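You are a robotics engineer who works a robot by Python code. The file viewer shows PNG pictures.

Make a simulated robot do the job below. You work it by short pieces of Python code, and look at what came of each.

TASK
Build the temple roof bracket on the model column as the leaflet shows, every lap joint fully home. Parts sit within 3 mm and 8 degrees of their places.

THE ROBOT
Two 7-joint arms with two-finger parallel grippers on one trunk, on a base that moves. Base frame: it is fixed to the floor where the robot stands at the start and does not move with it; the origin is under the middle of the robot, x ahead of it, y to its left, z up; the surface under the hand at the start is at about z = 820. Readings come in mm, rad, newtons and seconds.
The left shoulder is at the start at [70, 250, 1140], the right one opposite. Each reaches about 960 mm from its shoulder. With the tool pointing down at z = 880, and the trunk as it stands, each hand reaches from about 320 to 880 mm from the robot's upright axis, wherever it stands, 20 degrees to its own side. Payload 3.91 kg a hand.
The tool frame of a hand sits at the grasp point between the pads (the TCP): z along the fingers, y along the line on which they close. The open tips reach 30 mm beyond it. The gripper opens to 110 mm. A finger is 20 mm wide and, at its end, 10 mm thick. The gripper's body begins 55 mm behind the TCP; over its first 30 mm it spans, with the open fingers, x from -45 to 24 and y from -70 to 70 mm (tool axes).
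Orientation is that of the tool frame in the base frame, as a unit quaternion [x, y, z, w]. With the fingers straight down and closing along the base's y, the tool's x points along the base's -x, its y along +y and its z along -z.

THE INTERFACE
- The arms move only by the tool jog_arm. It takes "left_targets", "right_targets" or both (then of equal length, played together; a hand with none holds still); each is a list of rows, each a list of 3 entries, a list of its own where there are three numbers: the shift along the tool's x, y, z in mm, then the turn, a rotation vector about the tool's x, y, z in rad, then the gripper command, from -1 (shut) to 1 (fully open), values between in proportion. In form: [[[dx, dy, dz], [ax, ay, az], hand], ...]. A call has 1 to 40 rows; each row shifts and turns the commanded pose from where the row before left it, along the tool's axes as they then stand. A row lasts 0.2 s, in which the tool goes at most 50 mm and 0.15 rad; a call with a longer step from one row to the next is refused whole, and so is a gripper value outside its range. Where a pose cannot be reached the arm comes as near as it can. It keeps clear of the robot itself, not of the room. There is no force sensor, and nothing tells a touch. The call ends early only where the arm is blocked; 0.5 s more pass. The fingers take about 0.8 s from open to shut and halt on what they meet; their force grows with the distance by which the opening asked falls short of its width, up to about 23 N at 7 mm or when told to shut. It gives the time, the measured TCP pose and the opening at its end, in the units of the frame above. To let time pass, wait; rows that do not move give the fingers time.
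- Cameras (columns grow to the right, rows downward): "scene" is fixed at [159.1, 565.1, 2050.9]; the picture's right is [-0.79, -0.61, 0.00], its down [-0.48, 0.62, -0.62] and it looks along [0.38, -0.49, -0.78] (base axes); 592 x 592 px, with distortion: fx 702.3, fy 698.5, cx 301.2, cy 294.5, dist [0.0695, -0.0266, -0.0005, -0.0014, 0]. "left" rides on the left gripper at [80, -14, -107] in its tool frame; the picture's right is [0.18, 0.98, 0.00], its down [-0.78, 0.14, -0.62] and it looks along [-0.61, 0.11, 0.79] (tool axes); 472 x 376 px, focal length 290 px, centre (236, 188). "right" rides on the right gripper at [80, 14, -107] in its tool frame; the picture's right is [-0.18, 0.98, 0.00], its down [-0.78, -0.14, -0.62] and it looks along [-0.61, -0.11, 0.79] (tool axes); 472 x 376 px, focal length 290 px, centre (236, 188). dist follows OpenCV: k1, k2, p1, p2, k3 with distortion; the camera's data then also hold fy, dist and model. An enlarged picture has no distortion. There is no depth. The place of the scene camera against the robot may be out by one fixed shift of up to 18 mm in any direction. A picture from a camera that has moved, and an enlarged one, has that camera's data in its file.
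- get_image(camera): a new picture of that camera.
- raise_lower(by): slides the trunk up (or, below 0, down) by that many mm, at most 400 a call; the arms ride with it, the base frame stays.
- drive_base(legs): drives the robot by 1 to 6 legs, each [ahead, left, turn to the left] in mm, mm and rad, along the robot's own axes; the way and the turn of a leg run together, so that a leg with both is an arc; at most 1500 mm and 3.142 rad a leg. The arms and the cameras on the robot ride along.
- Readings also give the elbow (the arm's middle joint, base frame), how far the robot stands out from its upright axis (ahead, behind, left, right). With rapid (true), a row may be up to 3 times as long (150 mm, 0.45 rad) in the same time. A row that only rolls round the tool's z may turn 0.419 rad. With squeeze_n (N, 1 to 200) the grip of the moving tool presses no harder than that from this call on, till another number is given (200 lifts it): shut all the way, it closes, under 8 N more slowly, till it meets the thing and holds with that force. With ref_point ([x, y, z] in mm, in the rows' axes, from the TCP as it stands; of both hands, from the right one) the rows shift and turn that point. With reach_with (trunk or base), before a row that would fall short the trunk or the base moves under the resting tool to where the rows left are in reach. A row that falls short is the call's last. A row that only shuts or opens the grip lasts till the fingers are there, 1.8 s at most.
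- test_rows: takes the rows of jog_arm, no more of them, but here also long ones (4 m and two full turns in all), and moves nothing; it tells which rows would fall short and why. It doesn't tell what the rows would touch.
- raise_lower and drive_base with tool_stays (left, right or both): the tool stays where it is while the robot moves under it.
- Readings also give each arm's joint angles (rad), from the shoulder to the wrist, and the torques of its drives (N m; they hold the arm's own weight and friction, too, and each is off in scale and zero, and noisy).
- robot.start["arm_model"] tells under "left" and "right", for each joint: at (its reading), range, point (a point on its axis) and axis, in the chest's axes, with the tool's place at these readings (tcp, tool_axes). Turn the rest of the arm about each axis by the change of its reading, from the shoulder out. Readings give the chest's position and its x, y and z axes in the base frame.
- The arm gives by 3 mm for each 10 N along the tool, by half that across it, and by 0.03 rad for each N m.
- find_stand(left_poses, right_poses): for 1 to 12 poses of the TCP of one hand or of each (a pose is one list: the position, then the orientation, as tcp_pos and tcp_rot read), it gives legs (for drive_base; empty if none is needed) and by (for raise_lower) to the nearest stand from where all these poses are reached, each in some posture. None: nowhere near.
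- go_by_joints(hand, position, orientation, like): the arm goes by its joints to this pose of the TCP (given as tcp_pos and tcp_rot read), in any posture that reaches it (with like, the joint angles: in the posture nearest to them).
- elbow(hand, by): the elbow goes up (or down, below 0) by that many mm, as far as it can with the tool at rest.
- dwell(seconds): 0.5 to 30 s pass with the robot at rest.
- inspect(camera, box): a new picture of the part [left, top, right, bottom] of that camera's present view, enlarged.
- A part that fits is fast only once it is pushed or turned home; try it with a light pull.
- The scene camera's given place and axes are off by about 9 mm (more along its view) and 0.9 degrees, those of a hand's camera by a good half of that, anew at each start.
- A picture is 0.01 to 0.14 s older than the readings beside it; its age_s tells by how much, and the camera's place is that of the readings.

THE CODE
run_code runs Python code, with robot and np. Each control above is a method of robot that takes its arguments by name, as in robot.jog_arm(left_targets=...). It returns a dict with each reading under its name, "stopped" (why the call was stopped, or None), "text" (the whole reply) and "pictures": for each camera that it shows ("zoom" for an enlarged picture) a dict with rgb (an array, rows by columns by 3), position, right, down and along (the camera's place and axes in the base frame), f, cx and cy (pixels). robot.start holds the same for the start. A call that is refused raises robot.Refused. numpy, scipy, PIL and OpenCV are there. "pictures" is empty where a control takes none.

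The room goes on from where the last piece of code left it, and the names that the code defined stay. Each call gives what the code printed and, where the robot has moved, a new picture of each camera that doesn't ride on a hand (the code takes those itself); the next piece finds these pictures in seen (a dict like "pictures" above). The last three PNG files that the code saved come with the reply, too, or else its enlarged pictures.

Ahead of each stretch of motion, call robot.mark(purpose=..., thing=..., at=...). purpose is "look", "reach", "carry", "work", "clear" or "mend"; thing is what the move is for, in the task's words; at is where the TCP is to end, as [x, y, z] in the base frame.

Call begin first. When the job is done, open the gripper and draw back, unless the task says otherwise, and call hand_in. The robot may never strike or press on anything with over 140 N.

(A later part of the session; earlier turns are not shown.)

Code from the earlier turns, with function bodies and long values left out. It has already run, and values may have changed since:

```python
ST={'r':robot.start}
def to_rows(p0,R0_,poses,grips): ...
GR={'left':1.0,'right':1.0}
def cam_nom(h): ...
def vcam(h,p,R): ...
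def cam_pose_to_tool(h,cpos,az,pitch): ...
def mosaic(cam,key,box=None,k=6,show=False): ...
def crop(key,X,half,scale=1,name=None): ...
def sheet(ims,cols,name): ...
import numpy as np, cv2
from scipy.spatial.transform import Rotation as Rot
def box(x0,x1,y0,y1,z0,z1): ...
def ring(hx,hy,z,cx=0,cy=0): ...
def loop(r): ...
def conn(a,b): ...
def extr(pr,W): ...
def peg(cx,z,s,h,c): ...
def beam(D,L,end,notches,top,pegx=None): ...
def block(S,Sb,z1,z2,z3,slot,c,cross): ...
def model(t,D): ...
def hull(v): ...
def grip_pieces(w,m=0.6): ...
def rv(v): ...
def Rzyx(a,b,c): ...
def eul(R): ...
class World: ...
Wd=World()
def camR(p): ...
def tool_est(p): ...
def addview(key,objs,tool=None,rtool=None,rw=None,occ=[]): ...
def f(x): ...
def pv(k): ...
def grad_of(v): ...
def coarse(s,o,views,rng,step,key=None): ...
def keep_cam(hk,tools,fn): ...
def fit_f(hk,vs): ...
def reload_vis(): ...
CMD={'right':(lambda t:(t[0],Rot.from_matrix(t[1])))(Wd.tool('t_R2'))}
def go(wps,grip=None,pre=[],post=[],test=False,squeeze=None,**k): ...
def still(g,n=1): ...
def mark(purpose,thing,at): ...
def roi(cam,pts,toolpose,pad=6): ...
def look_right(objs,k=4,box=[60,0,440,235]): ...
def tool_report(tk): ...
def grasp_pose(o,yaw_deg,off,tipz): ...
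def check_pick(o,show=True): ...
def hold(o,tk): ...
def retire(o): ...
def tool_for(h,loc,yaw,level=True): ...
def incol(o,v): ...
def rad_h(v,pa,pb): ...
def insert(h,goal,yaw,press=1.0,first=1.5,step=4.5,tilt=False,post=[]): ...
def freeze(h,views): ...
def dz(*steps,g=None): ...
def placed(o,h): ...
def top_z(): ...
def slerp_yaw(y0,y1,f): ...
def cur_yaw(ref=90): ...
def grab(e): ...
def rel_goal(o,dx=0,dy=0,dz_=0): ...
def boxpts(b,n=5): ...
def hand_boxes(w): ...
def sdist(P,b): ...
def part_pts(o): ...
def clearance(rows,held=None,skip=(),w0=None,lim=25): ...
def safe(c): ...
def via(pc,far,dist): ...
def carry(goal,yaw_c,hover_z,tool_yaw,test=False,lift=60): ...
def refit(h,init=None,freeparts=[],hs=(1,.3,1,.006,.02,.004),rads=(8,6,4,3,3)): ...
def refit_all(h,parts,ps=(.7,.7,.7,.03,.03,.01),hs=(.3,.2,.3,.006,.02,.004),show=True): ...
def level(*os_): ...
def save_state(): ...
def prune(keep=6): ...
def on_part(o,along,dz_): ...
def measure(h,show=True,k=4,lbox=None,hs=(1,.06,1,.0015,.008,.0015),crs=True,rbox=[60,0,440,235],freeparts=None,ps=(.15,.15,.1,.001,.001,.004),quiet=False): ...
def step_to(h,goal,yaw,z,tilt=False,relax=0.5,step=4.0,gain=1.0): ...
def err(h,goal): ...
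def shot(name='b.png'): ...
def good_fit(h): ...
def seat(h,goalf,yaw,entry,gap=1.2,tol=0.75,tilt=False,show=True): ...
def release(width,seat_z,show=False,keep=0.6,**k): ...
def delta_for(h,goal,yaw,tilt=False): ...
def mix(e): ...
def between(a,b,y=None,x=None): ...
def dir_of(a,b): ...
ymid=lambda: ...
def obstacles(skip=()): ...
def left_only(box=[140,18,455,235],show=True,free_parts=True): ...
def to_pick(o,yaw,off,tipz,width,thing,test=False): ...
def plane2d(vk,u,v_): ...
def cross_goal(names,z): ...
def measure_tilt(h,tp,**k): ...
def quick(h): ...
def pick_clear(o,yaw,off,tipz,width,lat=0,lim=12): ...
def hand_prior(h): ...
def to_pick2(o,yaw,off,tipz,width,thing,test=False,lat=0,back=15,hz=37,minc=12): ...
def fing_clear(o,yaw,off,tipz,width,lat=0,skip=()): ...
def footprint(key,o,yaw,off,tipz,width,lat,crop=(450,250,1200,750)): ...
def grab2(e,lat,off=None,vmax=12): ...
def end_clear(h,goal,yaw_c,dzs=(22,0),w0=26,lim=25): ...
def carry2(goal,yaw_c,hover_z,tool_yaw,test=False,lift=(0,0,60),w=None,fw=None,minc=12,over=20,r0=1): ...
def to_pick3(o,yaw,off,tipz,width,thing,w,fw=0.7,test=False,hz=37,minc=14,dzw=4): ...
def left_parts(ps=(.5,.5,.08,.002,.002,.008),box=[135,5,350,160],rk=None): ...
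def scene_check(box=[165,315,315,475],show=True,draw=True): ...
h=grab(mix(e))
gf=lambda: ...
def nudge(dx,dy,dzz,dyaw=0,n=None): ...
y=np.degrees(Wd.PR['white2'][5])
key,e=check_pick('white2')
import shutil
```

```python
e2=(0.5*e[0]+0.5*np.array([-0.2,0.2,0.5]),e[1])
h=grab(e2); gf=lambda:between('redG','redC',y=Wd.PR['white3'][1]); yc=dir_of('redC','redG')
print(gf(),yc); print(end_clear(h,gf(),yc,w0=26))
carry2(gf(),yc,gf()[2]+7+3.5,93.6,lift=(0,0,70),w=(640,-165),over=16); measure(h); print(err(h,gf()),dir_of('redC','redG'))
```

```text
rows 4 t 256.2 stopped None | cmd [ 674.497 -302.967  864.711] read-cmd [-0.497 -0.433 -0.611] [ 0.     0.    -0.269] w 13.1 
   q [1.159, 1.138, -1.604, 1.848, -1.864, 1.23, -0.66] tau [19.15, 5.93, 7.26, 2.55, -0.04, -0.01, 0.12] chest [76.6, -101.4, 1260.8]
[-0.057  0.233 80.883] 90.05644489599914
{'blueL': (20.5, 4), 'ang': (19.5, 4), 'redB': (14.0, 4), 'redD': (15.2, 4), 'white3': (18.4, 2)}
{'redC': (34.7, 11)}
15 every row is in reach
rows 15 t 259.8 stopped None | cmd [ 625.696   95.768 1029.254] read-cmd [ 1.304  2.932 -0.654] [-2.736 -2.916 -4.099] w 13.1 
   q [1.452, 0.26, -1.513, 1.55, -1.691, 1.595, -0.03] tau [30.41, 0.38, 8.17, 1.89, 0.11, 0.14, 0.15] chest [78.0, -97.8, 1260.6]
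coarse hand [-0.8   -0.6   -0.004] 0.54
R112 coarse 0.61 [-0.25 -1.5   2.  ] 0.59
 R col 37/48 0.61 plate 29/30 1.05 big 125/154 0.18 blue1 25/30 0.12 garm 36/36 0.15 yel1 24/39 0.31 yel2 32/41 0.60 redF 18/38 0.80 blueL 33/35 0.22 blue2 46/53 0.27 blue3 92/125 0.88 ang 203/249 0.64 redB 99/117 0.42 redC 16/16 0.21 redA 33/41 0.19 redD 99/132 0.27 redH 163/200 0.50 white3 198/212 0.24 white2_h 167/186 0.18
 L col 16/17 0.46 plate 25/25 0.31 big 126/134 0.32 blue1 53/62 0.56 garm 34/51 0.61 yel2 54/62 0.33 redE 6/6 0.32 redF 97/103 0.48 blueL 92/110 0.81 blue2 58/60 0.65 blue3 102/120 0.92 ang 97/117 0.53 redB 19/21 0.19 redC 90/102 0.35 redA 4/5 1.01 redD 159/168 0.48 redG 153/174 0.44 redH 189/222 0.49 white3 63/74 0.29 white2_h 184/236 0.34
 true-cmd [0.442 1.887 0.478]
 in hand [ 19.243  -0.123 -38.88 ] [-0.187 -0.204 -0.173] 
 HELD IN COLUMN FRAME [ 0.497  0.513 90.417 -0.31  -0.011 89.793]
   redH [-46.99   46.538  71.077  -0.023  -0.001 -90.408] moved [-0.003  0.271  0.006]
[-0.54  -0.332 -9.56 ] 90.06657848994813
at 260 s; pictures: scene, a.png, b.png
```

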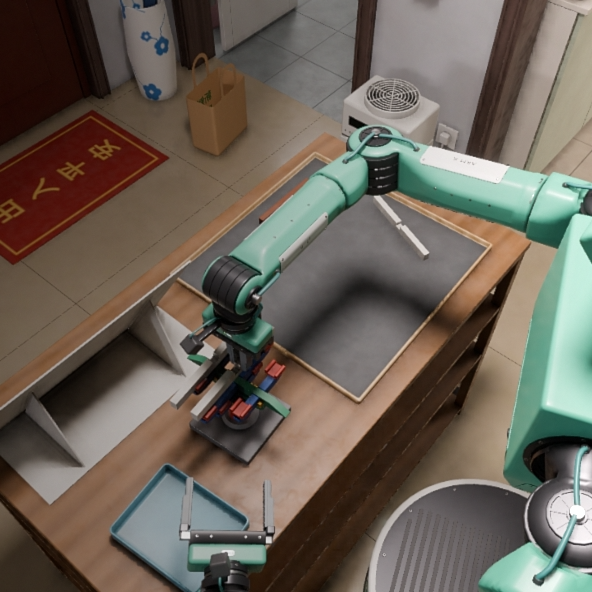

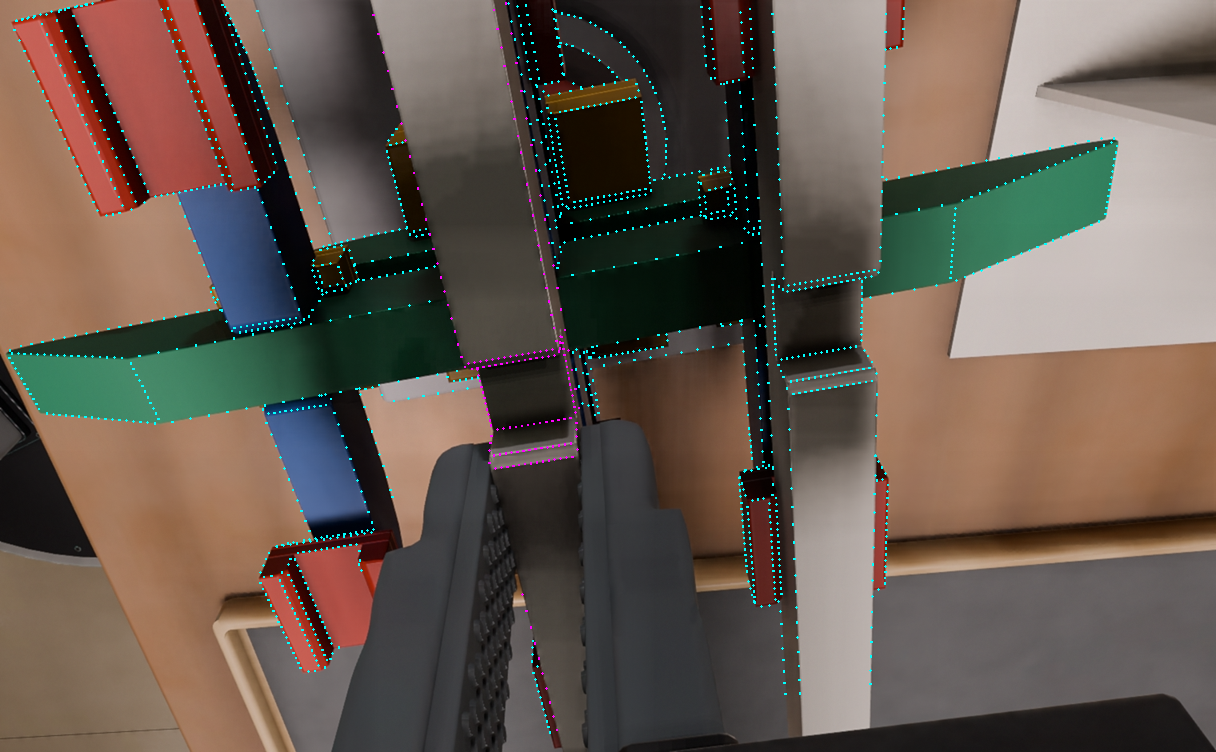

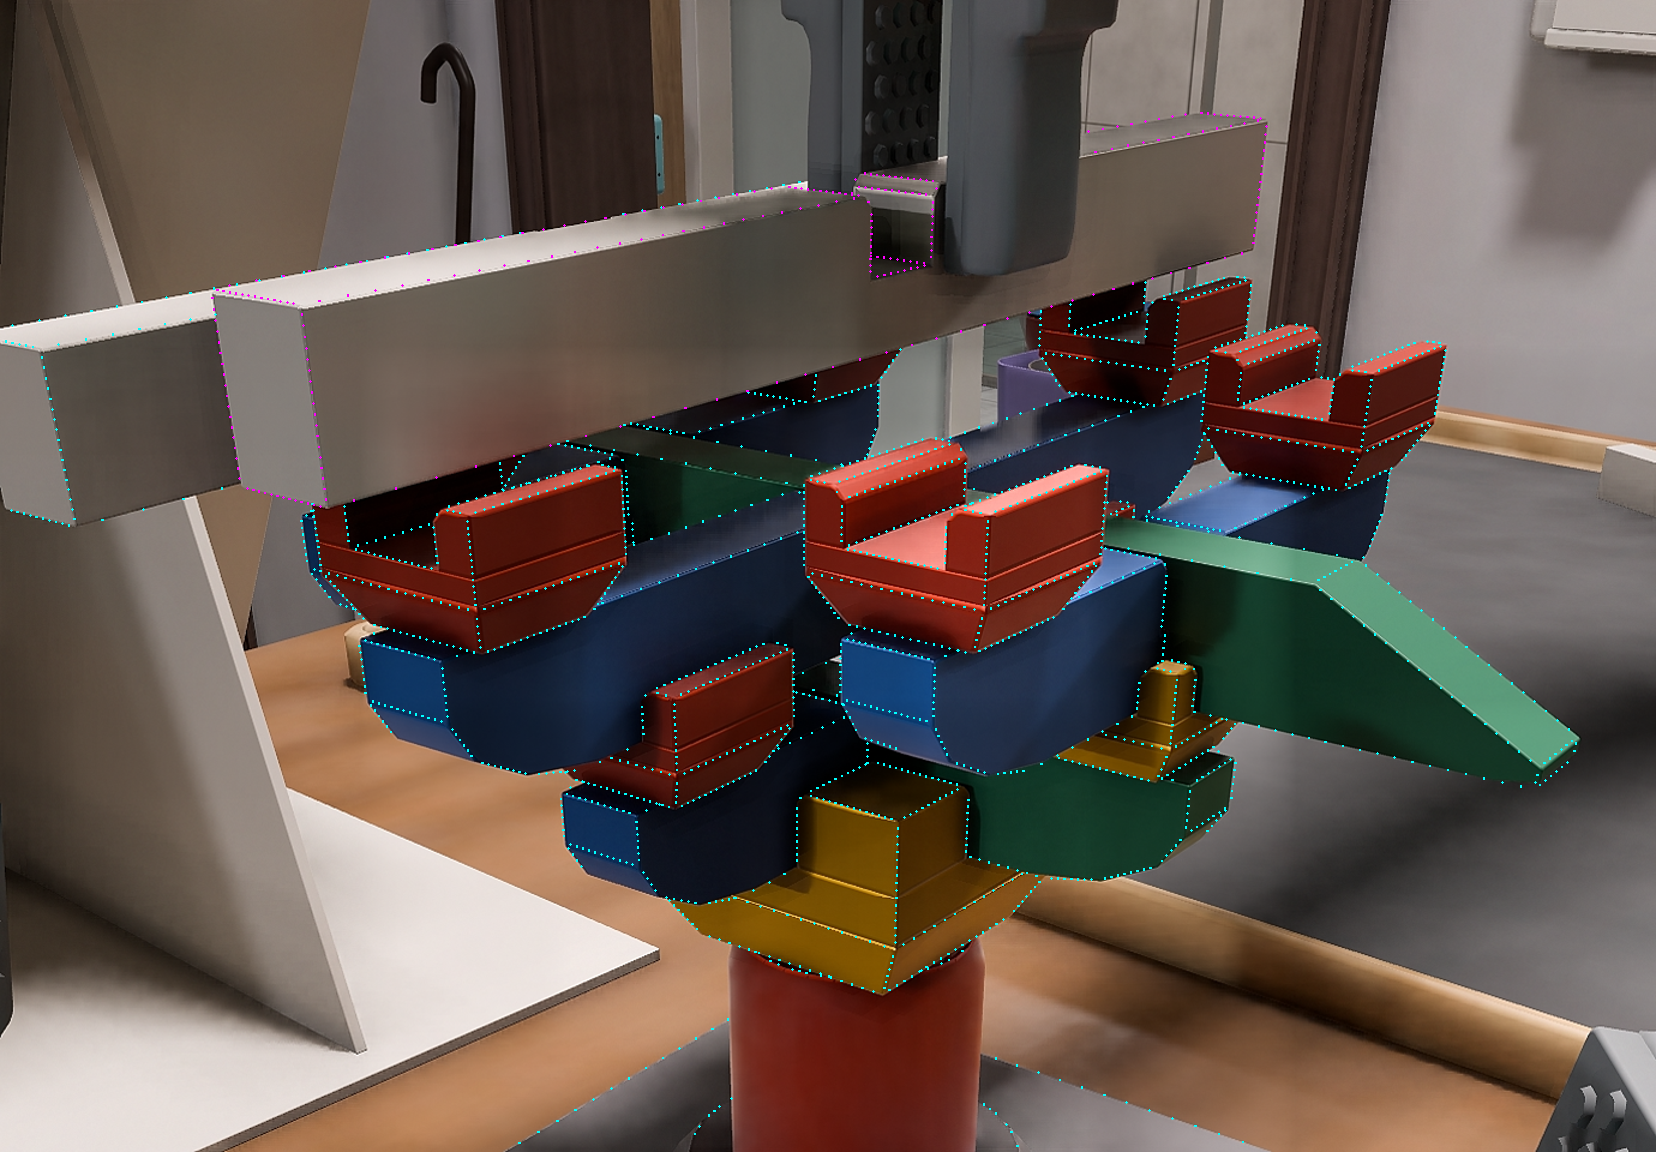

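```python
nudge(-0.3,0.2,-3.2,dyaw=0.2); quick(h); print(dir_of('redC','redG'))
```

```text
rows 2 t 260.8 stopped None | cmd [ 625.451   95.953 1026.054] read-cmd [0.749 2.547 0.346] [-2.731 -2.921 -7.59 ] w 13.1 
   q [1.449, 0.258, -1.517, 1.546, -1.695, 1.592, -0.03] tau [30.06, -0.36, 8.08, 1.63, 0.06, -0.09, 0.13] chest [78.1, -97.9, 1260.6]
R113 coarse 0.6 [-0.25 -1.25  1.  ] 0.6
 true-cmd [0.359 2.343 0.871]
 in hand [ 19.246  -0.117 -38.855] [-0.171 -0.182 -0.159] 
 HELD IN COLUMN FRAME [ 0.201  1.144 87.618 -0.287  0.06  89.799]
err [-0.235 -0.963 -6.756] True
90.05792169345214
at 261 s; pictures: scene, b.png
```

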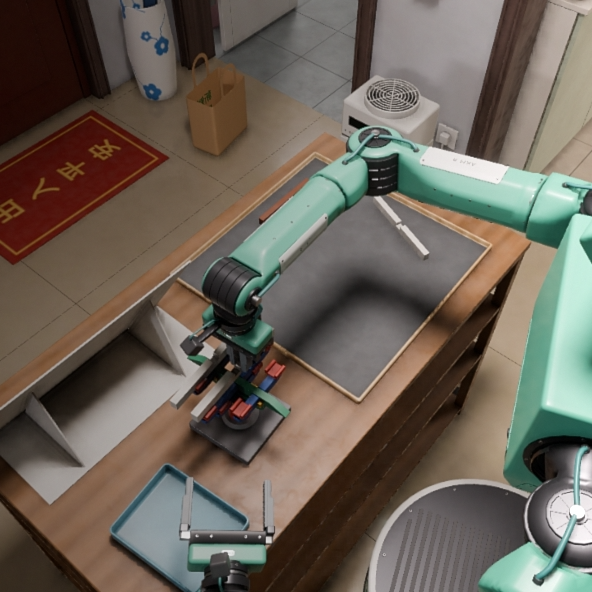

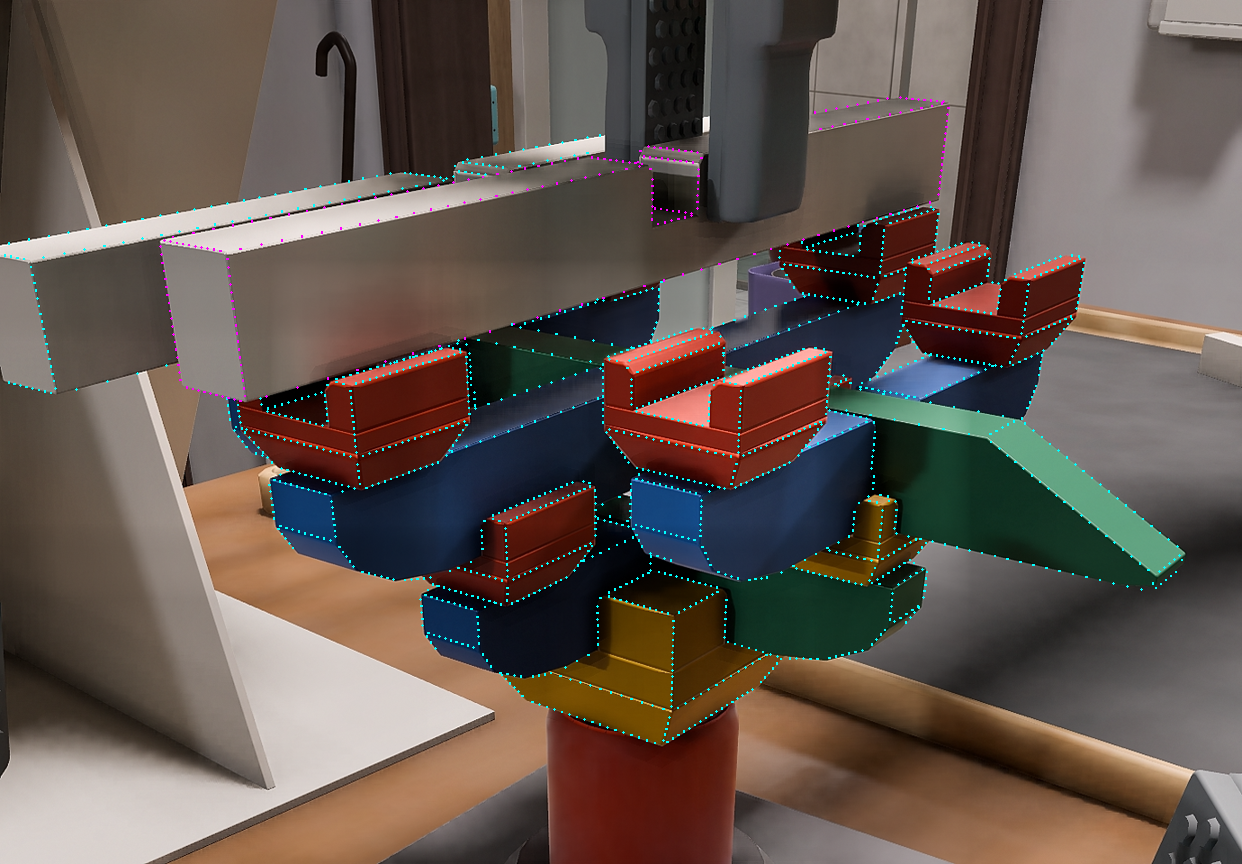

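```python
nudge(-0.15,-0.55,-3.8,dyaw=0.1); quick(h)
```

```text
rows 2 t 262.1 stopped None | cmd [ 625.369   95.397 1022.254] read-cmd [ 0.531  1.403 -0.654] [-2.729 -2.923 -9.335] w 13.1 
   q [1.443, 0.264, -1.518, 1.552, -1.7, 1.587, -0.03] tau [29.41, 0.46, 8.33, 1.52, -0.02, -0.09, 0.17] chest [78.1, -98.0, 1260.6]
R114 coarse 0.61 [ 0.25 -0.25  1.5 ] 0.62
 true-cmd [0.433 1.41  0.87 ]
 in hand [ 19.207  -0.104 -38.905] [-0.19  -0.157 -0.135] 
 HELD IN COLUMN FRAME [ 0.074 -0.366 83.775 -0.306  0.063 89.863]
err [-0.051  0.504 -2.892] True
at 262 s; pictures: scene, b.png
```

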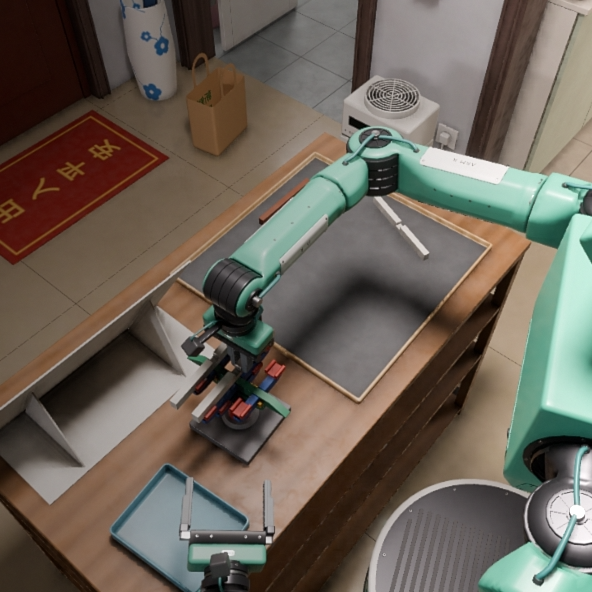

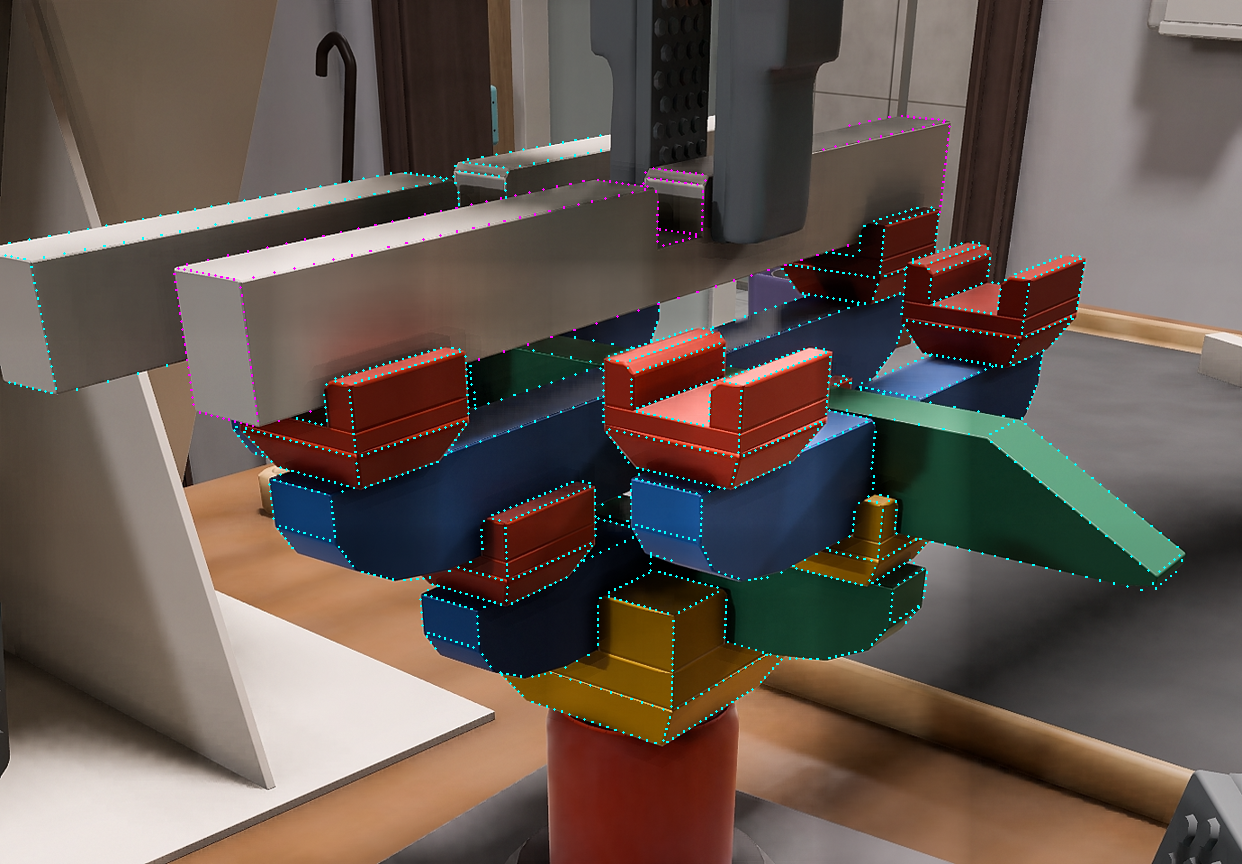

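```python
nudge(0,0.3,-2.0); quick(h); print(Wd.PR['white3'][:3])
```

```text
rows 2 t 262.9 stopped None | cmd [ 625.351   95.697 1020.254] read-cmd [-0.251  0.603 -1.454] [-2.729 -2.923 -9.335] w 13.1 
   q [1.44, 0.264, -1.522, 1.552, -1.702, 1.585, -0.03] tau [29.98, -0.24, 8.12, 1.49, -0.07, 0.01, 0.18] chest [78.1, -98.1, 1260.6]
R115 coarse 0.61 [ 0.75 -1.    2.  ] 0.62
 true-cmd [0.265 0.088 0.849]
 in hand [ 19.187  -0.11  -39.002] [-0.194 -0.175 -0.138] 
 HELD IN COLUMN FRAME [-0.177 -1.403 81.653 -0.285  0.057 89.832]
err [ 0.151  1.579 -0.779] True
[48.168  0.176 80.872]
at 263 s; pictures: scene, b.png
```

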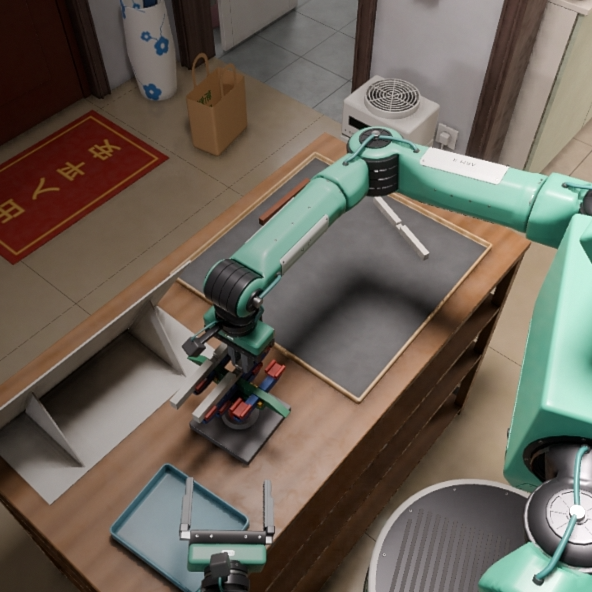

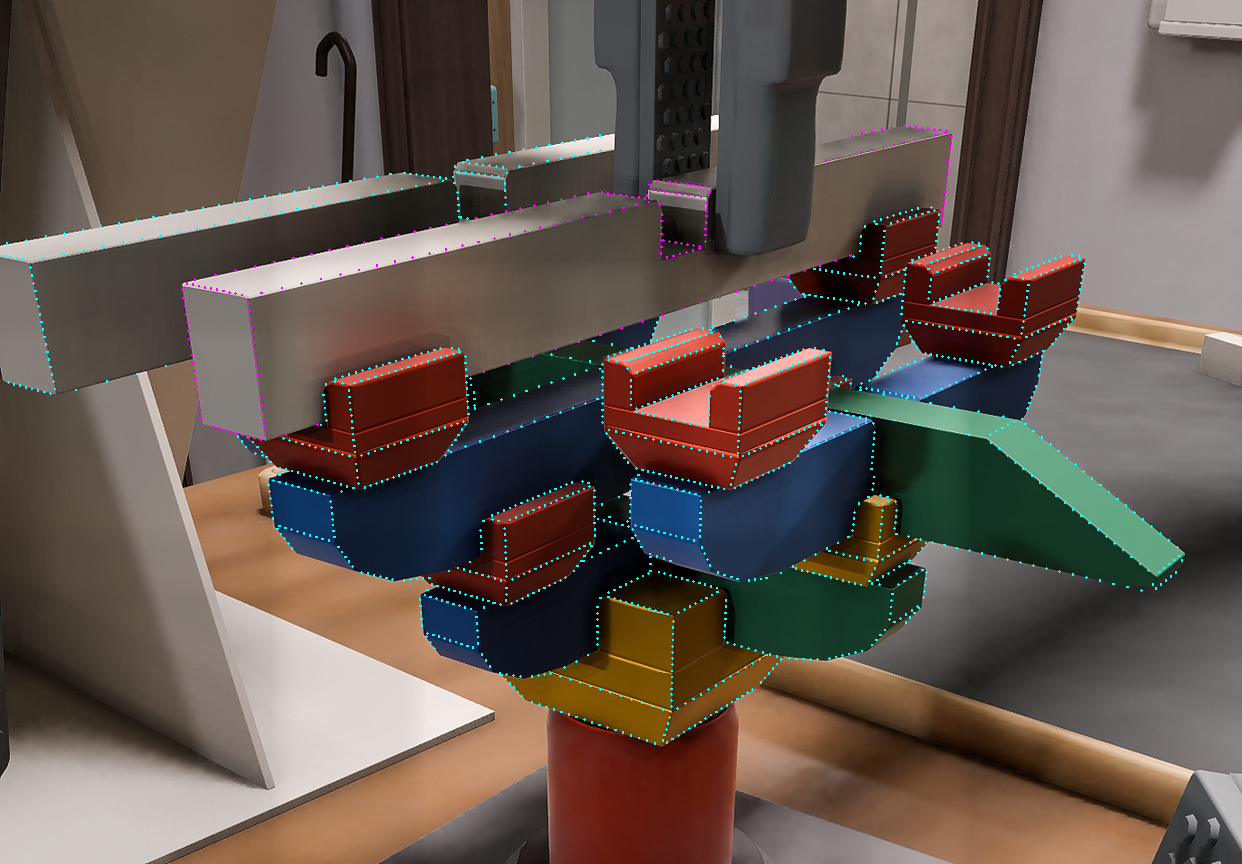

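```python
nudge(0.05,1.1,0.0,n=1); quick(h)
```

```text
rows 1 t 263.4 stopped None | cmd [ 625.332   96.798 1020.254] read-cmd [ 0.368  1.402 -0.654] [-2.729 -2.923 -9.335] w 13.1 
   q [1.44, 0.26, -1.522, 1.545, -1.702, 1.583, -0.033] tau [30.34, -0.38, 8.29, 1.67, -0.01, 0.06, 0.14] chest [78.1, -98.0, 1260.6]
R116 coarse 0.61 [ 0.25 -1.5   1.  ] 0.6
 true-cmd [0.847 0.817 0.367]
 in hand [ 19.191  -0.123 -38.999] [-0.152 -0.181 -0.117] 
 HELD IN COLUMN FRAME [ 0.49   0.377 81.166 -0.212  0.074 89.854]
err [-0.356 -0.234 -0.248] True
at 264 s; pictures: scene, b.png
```

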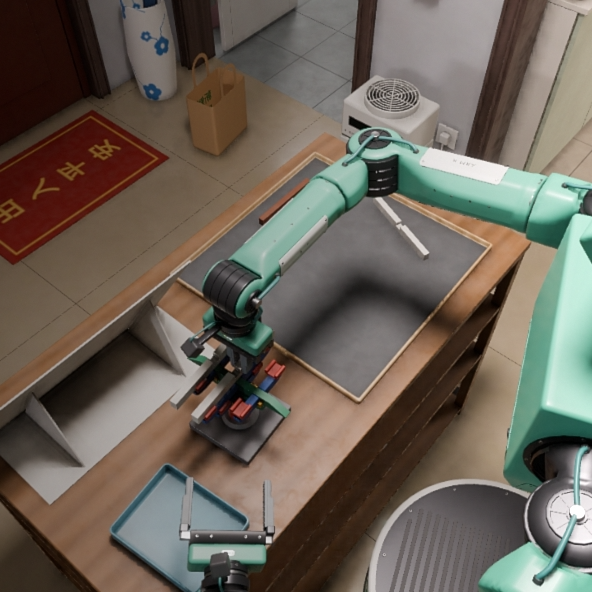

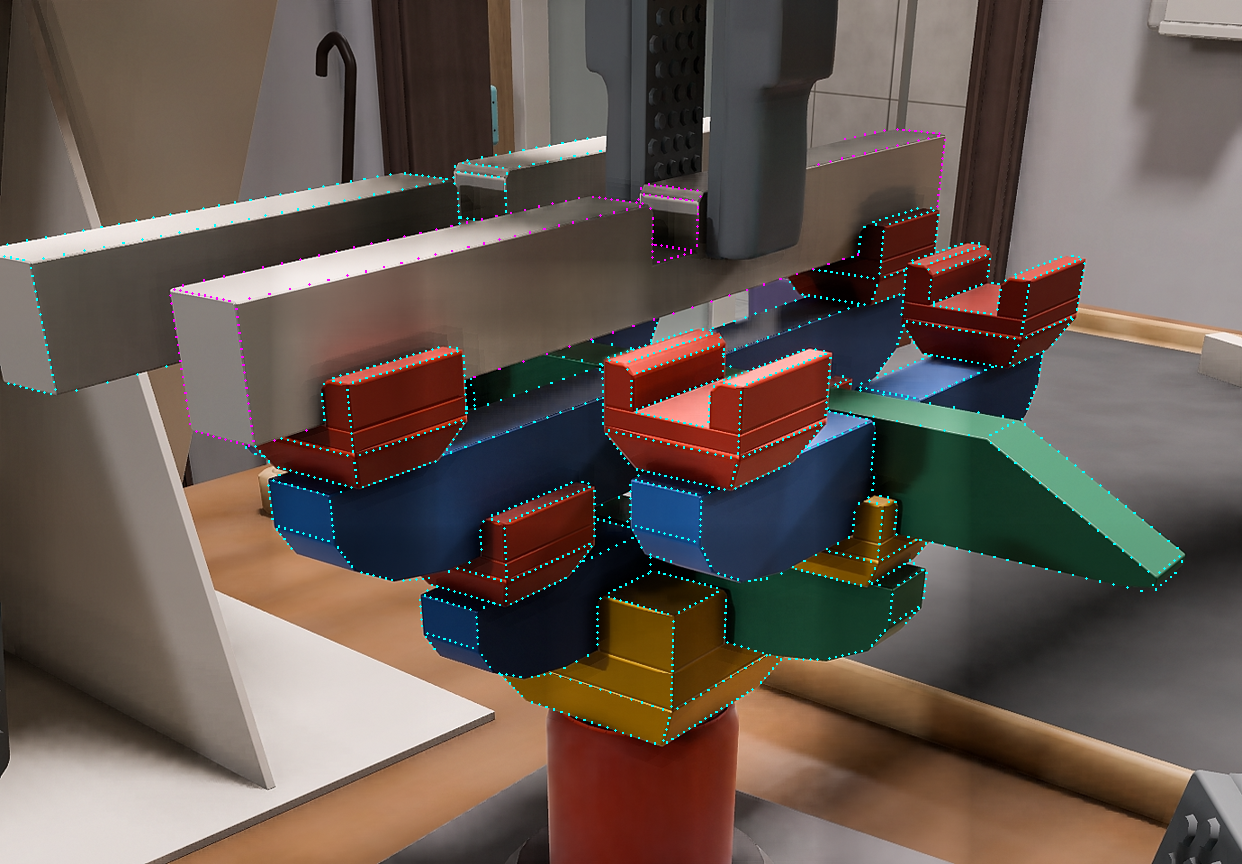

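```python
release(26,80.92); shot()
y=np.degrees(Wd.PR['white1'][5]); to_pick3('white1',y,20,8.5,26,'white beam',(645,-190),fw=0.45,test=True)
```

```text
rows 1 t 264.2 stopped None | cmd [ 625.332   96.798 1020.254] read-cmd [-0.032  1.602 -0.554] [-2.729 -2.923 -9.335] w 25.9 
   q [1.44, 0.258, -1.522, 1.545, -1.702, 1.585, -0.031] tau [30.8, 0.44, 8.01, 1.27, 0.05, 0.04, 0.07] chest [78.0, -98.0, 1260.6]
R117 coarse 0.61 [-0.25 -1.5   1.  ] 0.58
 true-cmd [0.067 0.986 0.247]
   big [ 0.357 -0.354 -0.025  0.047 -0.126 89.637] moved [ 0.012  0.042 -0.062]
   blue1 [ 0.367 -0.178 20.921 -0.058  0.049 89.905] moved [ 0.05  -0.009 -0.022]
   garm [  -0.107   -0.513   21.084    0.04     0.035 -179.777] moved [ 0.03  -0.02   0.023]
   yel1 [  47.934   -0.319   41.      -0.014   -0.007 -179.726] moved [0.021 0.004 0.006]
   yel2 [ -48.106   -0.863   41.127   -0.038    0.026 -179.628] moved [ 0.053 -0.007  0.03 ]
   redE [ -0.162 -48.205  40.823  -0.022   0.004  90.512] moved [-0.304  0.061  0.015]
   redF [-0.117 47.732 41.105 -0.05  -0.066 90.091] moved [ 0.063  0.01  -0.056]
   blueL [-0.199 -0.49  50.646 -0.333 -0.024 89.914] moved [0.003 0.092 0.014]
   blue2 [47.828 -0.521 50.782 -0.082 -0.002 90.371] moved [ 0.047 -0.04   0.003]
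   blue3 [-48.208  -1.348  50.896   0.085  -0.067  89.05 ] moved [ 0.039  0.001 -0.01 ]
   ang [  -0.132   -0.901   50.995    0.043   -0.088 -179.654] moved [ 0.073 -0.022  0.001]
   redB [ 48.36  -48.79   70.891  -0.023  -0.021  90.343] moved [ 0.038 -0.032  0.006]
   redC [ -0.022 -82.87   70.749  -0.062  -0.038  90.049] moved [ 0.004  0.026 -0.015]
   redA [47.721 47.785 70.888 -0.024 -0.011 90.494] moved [ 0.059 -0.056 -0.042]
   redD [-49.273 -49.668  71.064  -0.069   0.029 -90.096] moved [ 0.072 -0.016  0.01 ]
   redG [ 0.408 81.319 70.84  -0.101 -0.012 89.29 ] moved [ 0.112 -0.076 -0.232]
   redH [-46.954  46.557  71.079  -0.12    0.026 -90.421] moved [ 0.077 -0.015  0.074]
   white3 [48.198  0.126 80.87  -0.123 -0.021 90.346] moved [ 0.067 -0.017  0.008]
   white2 [ 0.339  0.395 80.786  0.013 -0.027 89.817] moved [-0.151  0.018 -0.134]
{'blueL': (30.7, 0), 'blue3': (34.8, 0), 'ang': (29.9, 0), 'redB': (19.3, 0), 'redD': (19.4, 0), 'white3': (18.9, 0), 'white2': (5.1, 0), 'white1': (17.4, 18)}
{}
19 every row is in reach
at 264 s; pictures: scene, b.png
```

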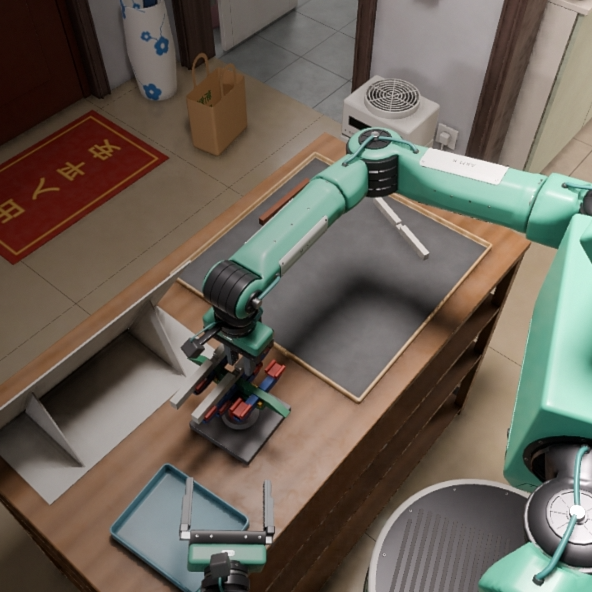

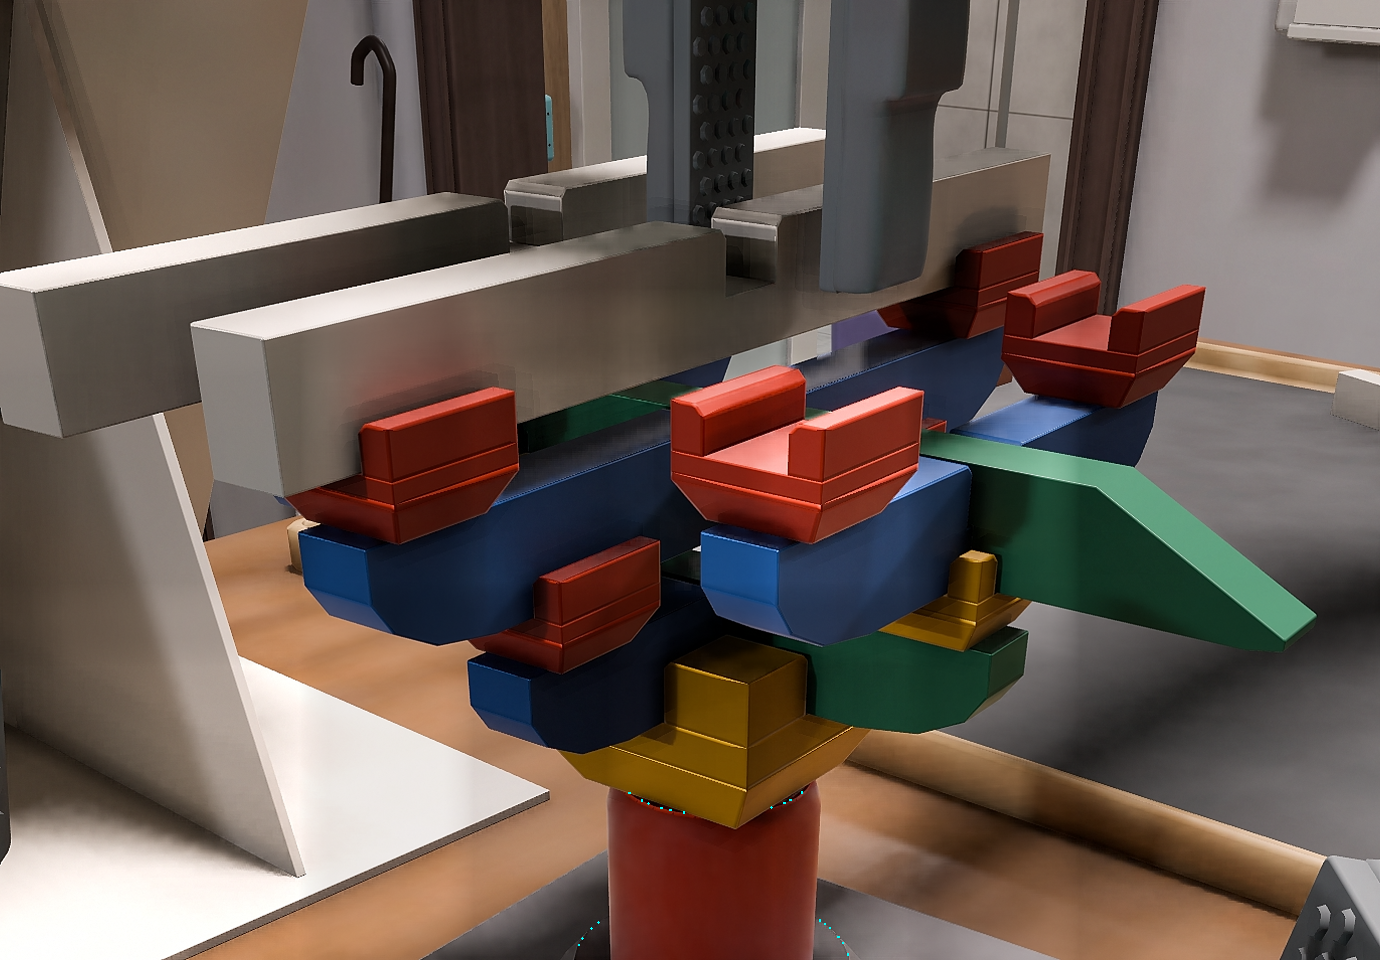

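```python
to_pick3('white1',y,20,8.5,26,'white beam',(645,-190),fw=0.45); key,e=check_pick('white1'); shutil.copy('a.png','b.png')
sk=scene_check(box=[160,310,315,475])
```

```text
{'blueL': (30.7, 0), 'blue3': (34.8, 0), 'ang': (29.9, 0), 'redB': (19.3, 0), 'redD': (19.4, 0), 'white3': (18.9, 0), 'white2': (5.1, 0), 'white1': (17.4, 18)}
{}
19 every row is in reach
rows 19 t 269.0 stopped None | cmd [ 675.678 -501.907  891.585] read-cmd [-2.078  0.607  0.215] [-3.503  2.78  -6.602] w 25.9 
   q [1.145, 1.491, -1.588, 1.761, -1.698, 1.147, -2.103] tau [11.24, 8.54, 7.38, 1.38, 0.03, 0.18, 0.1] chest [75.8, -100.6, 1260.9]
coarse (array([ 0.75, -0.75,  2.  ]), np.float64(0.544031388703562))
R118 {'white1': (180, 206, 0.28)}
part shift [-0.099  0.09   0.     0.     0.    -0.002]
true [ 674.916 -502.469  892.042] true-cmd [-0.761 -0.562  0.457] [-4.551  1.311 -7.082]  true-read [ 1.105 -1.001  0.664] [-0.923 -0.32   0.304]
S119 {'col': (55, 66, 0.87), 'plate': (53, 59, 0.92), 'big': (23, 37, 0.5), 'blue1': (31, 40, 0.72), 'garm': (17, 20, 0.44), 'yel1': (13, 15, 0.32), 'yel2': (14, 16, 0.55), 'redE': (37, 48, 0.81), 'redF': (52, 52, 0.52), 'blueL': (61, 70, 0.49), 'blue2': (54, 60, 0.49), 'blue3': (81, 92, 0.72), 'ang': (146, 161, 0.34), 'redB': (38, 48, 0.57), 'redC': (46, 58, 0.64), 'redA': (44, 52, 0.38), 'redD': (109, 111, 0.36), 'redG': (57, 63, 0.65), 'redH': (119, 121, 0.39), 'white3': (159, 173, 0.5), 'white2': (161, 175, 0.43)}
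scene shift [-0.352  0.42   0.792 -0.    -0.    -0.   ]
S119 {'col': (45, 66, 0.3), 'plate': (56, 59, 0.36), 'big': (28, 37, 0.3), 'blue1': (27, 40, 0.48), 'garm': (17, 20, 0.12), 'yel1': (13, 15, 0.19), 'yel2': (14, 16, 0.42), 'redE': (48, 48, 0.36), 'redF': (52, 52, 0.49), 'blueL': (61, 68, 0.24), 'blue2': (53, 60, 0.41), 'blue3': (82, 91, 0.33), 'ang': (146, 161, 0.24), 'redB': (44, 48, 0.27), 'redC': (57, 58, 0.28), 'redA': (52, 52, 0.3), 'redD': (109, 111, 0.24), 'redG': (62, 63, 0.29), 'redH': (118, 121, 0.33), 'white3': (162, 173, 0.26), 'white2': (162, 175, 0.2)}
big [ 0.219 -0.297 89.809] diff [-0.138  0.058]
blue1 [ 0.377 -0.033 89.98 ] diff [0.009 0.145]
redE [ -0.104 -47.944  90.223] diff [0.058 0.261]
redF [-0.126 47.985 89.943] diff [-0.008  0.252]
blueL [-0.218 -0.534 89.868] diff [-0.018 -0.044]
blue2 [47.723 -0.375 90.352] diff [-0.105  0.145]
blue3 [-48.173  -1.242  88.901] diff [0.035 0.106]
ang [  -0.465   -0.728 -179.604] diff [-0.332  0.173]
redB [ 48.081 -48.395  90.51 ] diff [-0.279  0.395]
redC [ -0.366 -82.29   90.126] diff [-0.344  0.58 ]
redA [47.459 47.981 90.382] diff [-0.262  0.196]
redD [-49.374 -49.342 -90.192] diff [-0.101  0.326]
redG [ 0.024 81.734 89.631] diff [-0.384  0.414]
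redH [-47.1    46.707 -90.416] diff [-0.145  0.15 ]
white3 [47.899  0.445 90.392] diff [-0.299  0.319]
white2 [ 0.057  0.707 89.81 ] diff [-0.282  0.312]
at 269 s; pictures: scene, b.png, a.png
```

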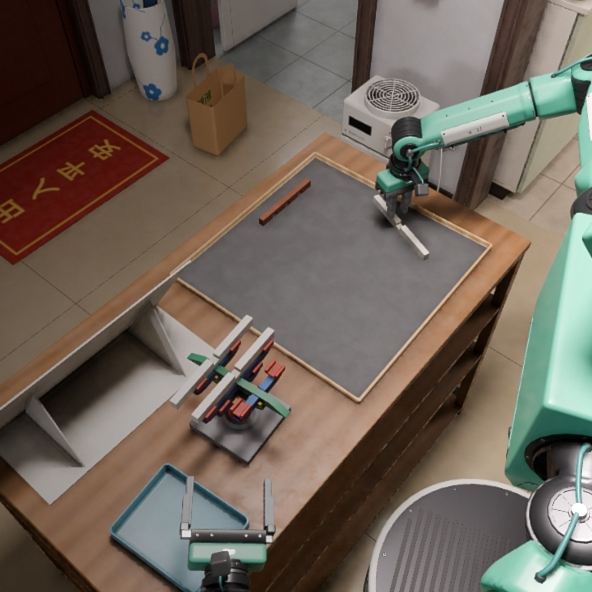

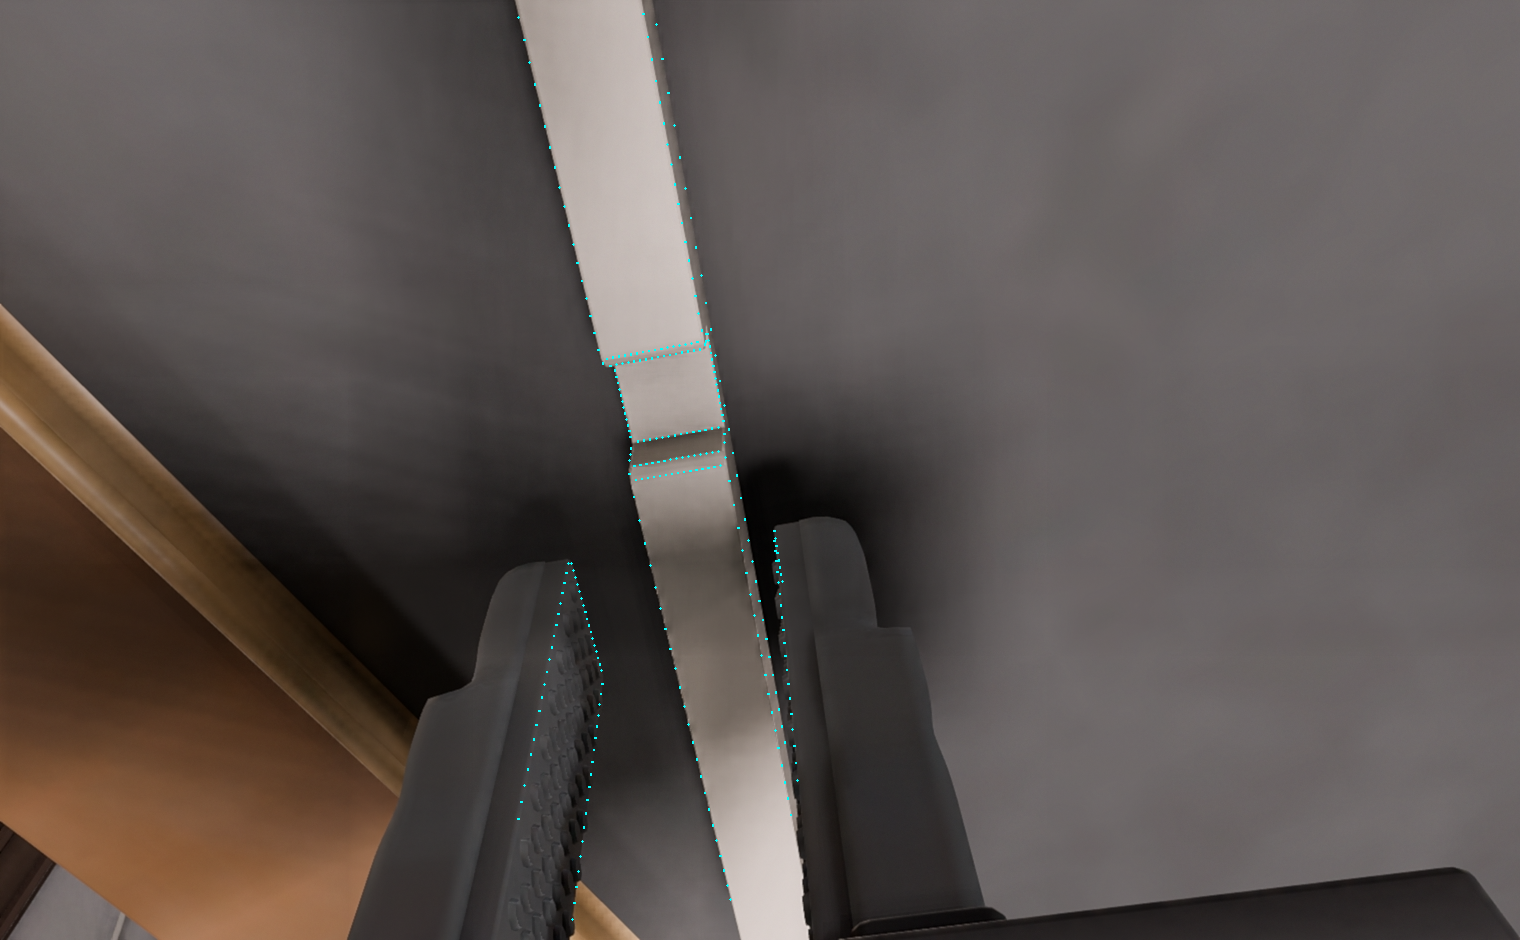

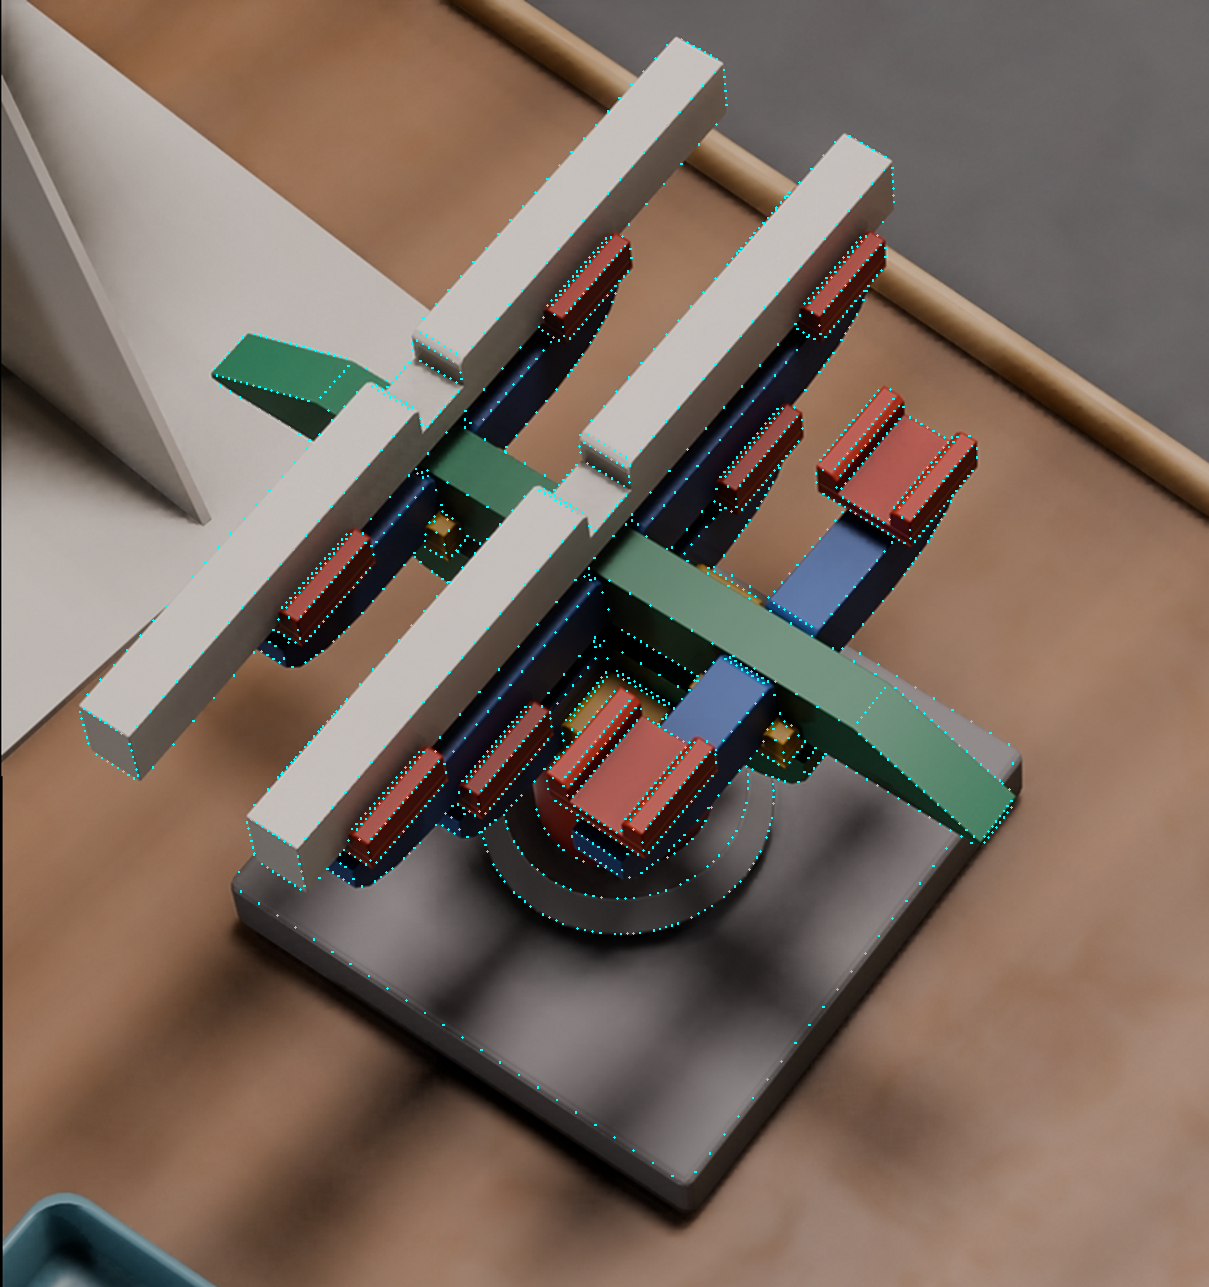

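```python
e2=(0.5*e[0]+0.5*np.array([-0.2,0.2,0.5]),e[1])
h=grab(e2); gf=lambda:between('redD','redH',y=Wd.PR['white2'][1]+0.05); yc=dir_of('redD','redH')+0.3
print(gf(),yc); print(end_clear(h,gf(),yc,w0=26))
OFFC=np.array([0.4,1.2,0.6])
carry2(gf(),yc,gf()[2]+7+3.2,92.6,lift=(0,0,65),w=(605,-175),fw=0.85,over=16); measure(h); print(err(h,gf()),dir_of('redD','redH'))
```

```text
rows 4 t 270.5 stopped None | cmd [ 675.045 -501.067  864.207] read-cmd [-0.745  0.367 -0.907] [-2.688  6.696 -2.581] w 13.1 
   q [1.105, 1.459, -1.606, 1.726, -1.71, 1.093, -2.105] tau [12.56, 9.33, 7.07, 1.42, 0.02, 0.12, 0.07] chest [75.8, -100.5, 1260.9]
[-48.114   0.445  81.072] 88.91990528429726
{'blue3': (20.6, 4), 'ang': (19.6, 4), 'redD': (7.3, 4), 'white2': (18.6, 2)}
{'rim': (30.3, 0), 'redD': (34.5, 15), 'redH': (34.5, 15)}
19 every row is in reach
rows 19 t 275.4 stopped None | cmd [ 577.124   92.457 1029.542] read-cmd [ 0.776 -0.257 -0.042] [-2.889  2.766  1.603] w 13.1 
   q [1.433, 0.269, -1.511, 1.688, -1.703, 1.609, 0.113] tau [28.27, 0.18, 8.32, 1.84, 0.09, -0.02, 0.08] chest [77.0, -97.9, 1263.7]
coarse hand [-0.8   -1.2    0.004] 0.54
R120 coarse 0.67 [ 0.5 -0.5  2. ] 0.57
 R col 38/61 0.48 plate 23/23 0.91 big 91/163 0.21 blue1 27/29 0.13 garm 32/37 0.22 yel1 41/44 0.45 yel2 18/38 0.53 redE 74/85 0.41 redF 12/14 0.73 blueL 54/62 0.16 blue2 62/74 0.44 blue3 28/34 0.43 ang 127/158 0.64 redB 78/99 0.52 redC 84/99 0.40 redD 4/4 0.03 redH 40/61 0.33 white3 169/208 0.61 white2 204/219 0.26 white1_h 168/183 0.26
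 L col 15/17 0.44 plate 25/25 0.27 big 125/134 0.34 blue1 56/62 0.72 garm 36/51 0.59 yel2 53/62 0.32 redE 6/6 1.06 redF 98/103 0.37 blueL 56/67 0.61 blue2 2/3 0.76 blue3 98/121 0.77 ang 80/95 0.57 redD 116/129 0.39 redG 93/106 0.37 redH 143/164 0.67 white3 139/175 0.64 white2 102/126 0.24 white1_h 182/240 0.40
 true-cmd [ 0.56  -0.608  0.864]
 in hand [ 19.497  -0.071 -39.378] [-0.214  0.228  0.06 ] 
 HELD IN COLUMN FRAME [-48.138  -1.966  90.61   -0.084   0.366  89.104]
[ 0.014  2.348 -9.512] 88.6364502266578
at 275 s; pictures: scene, a.png, b.png
```

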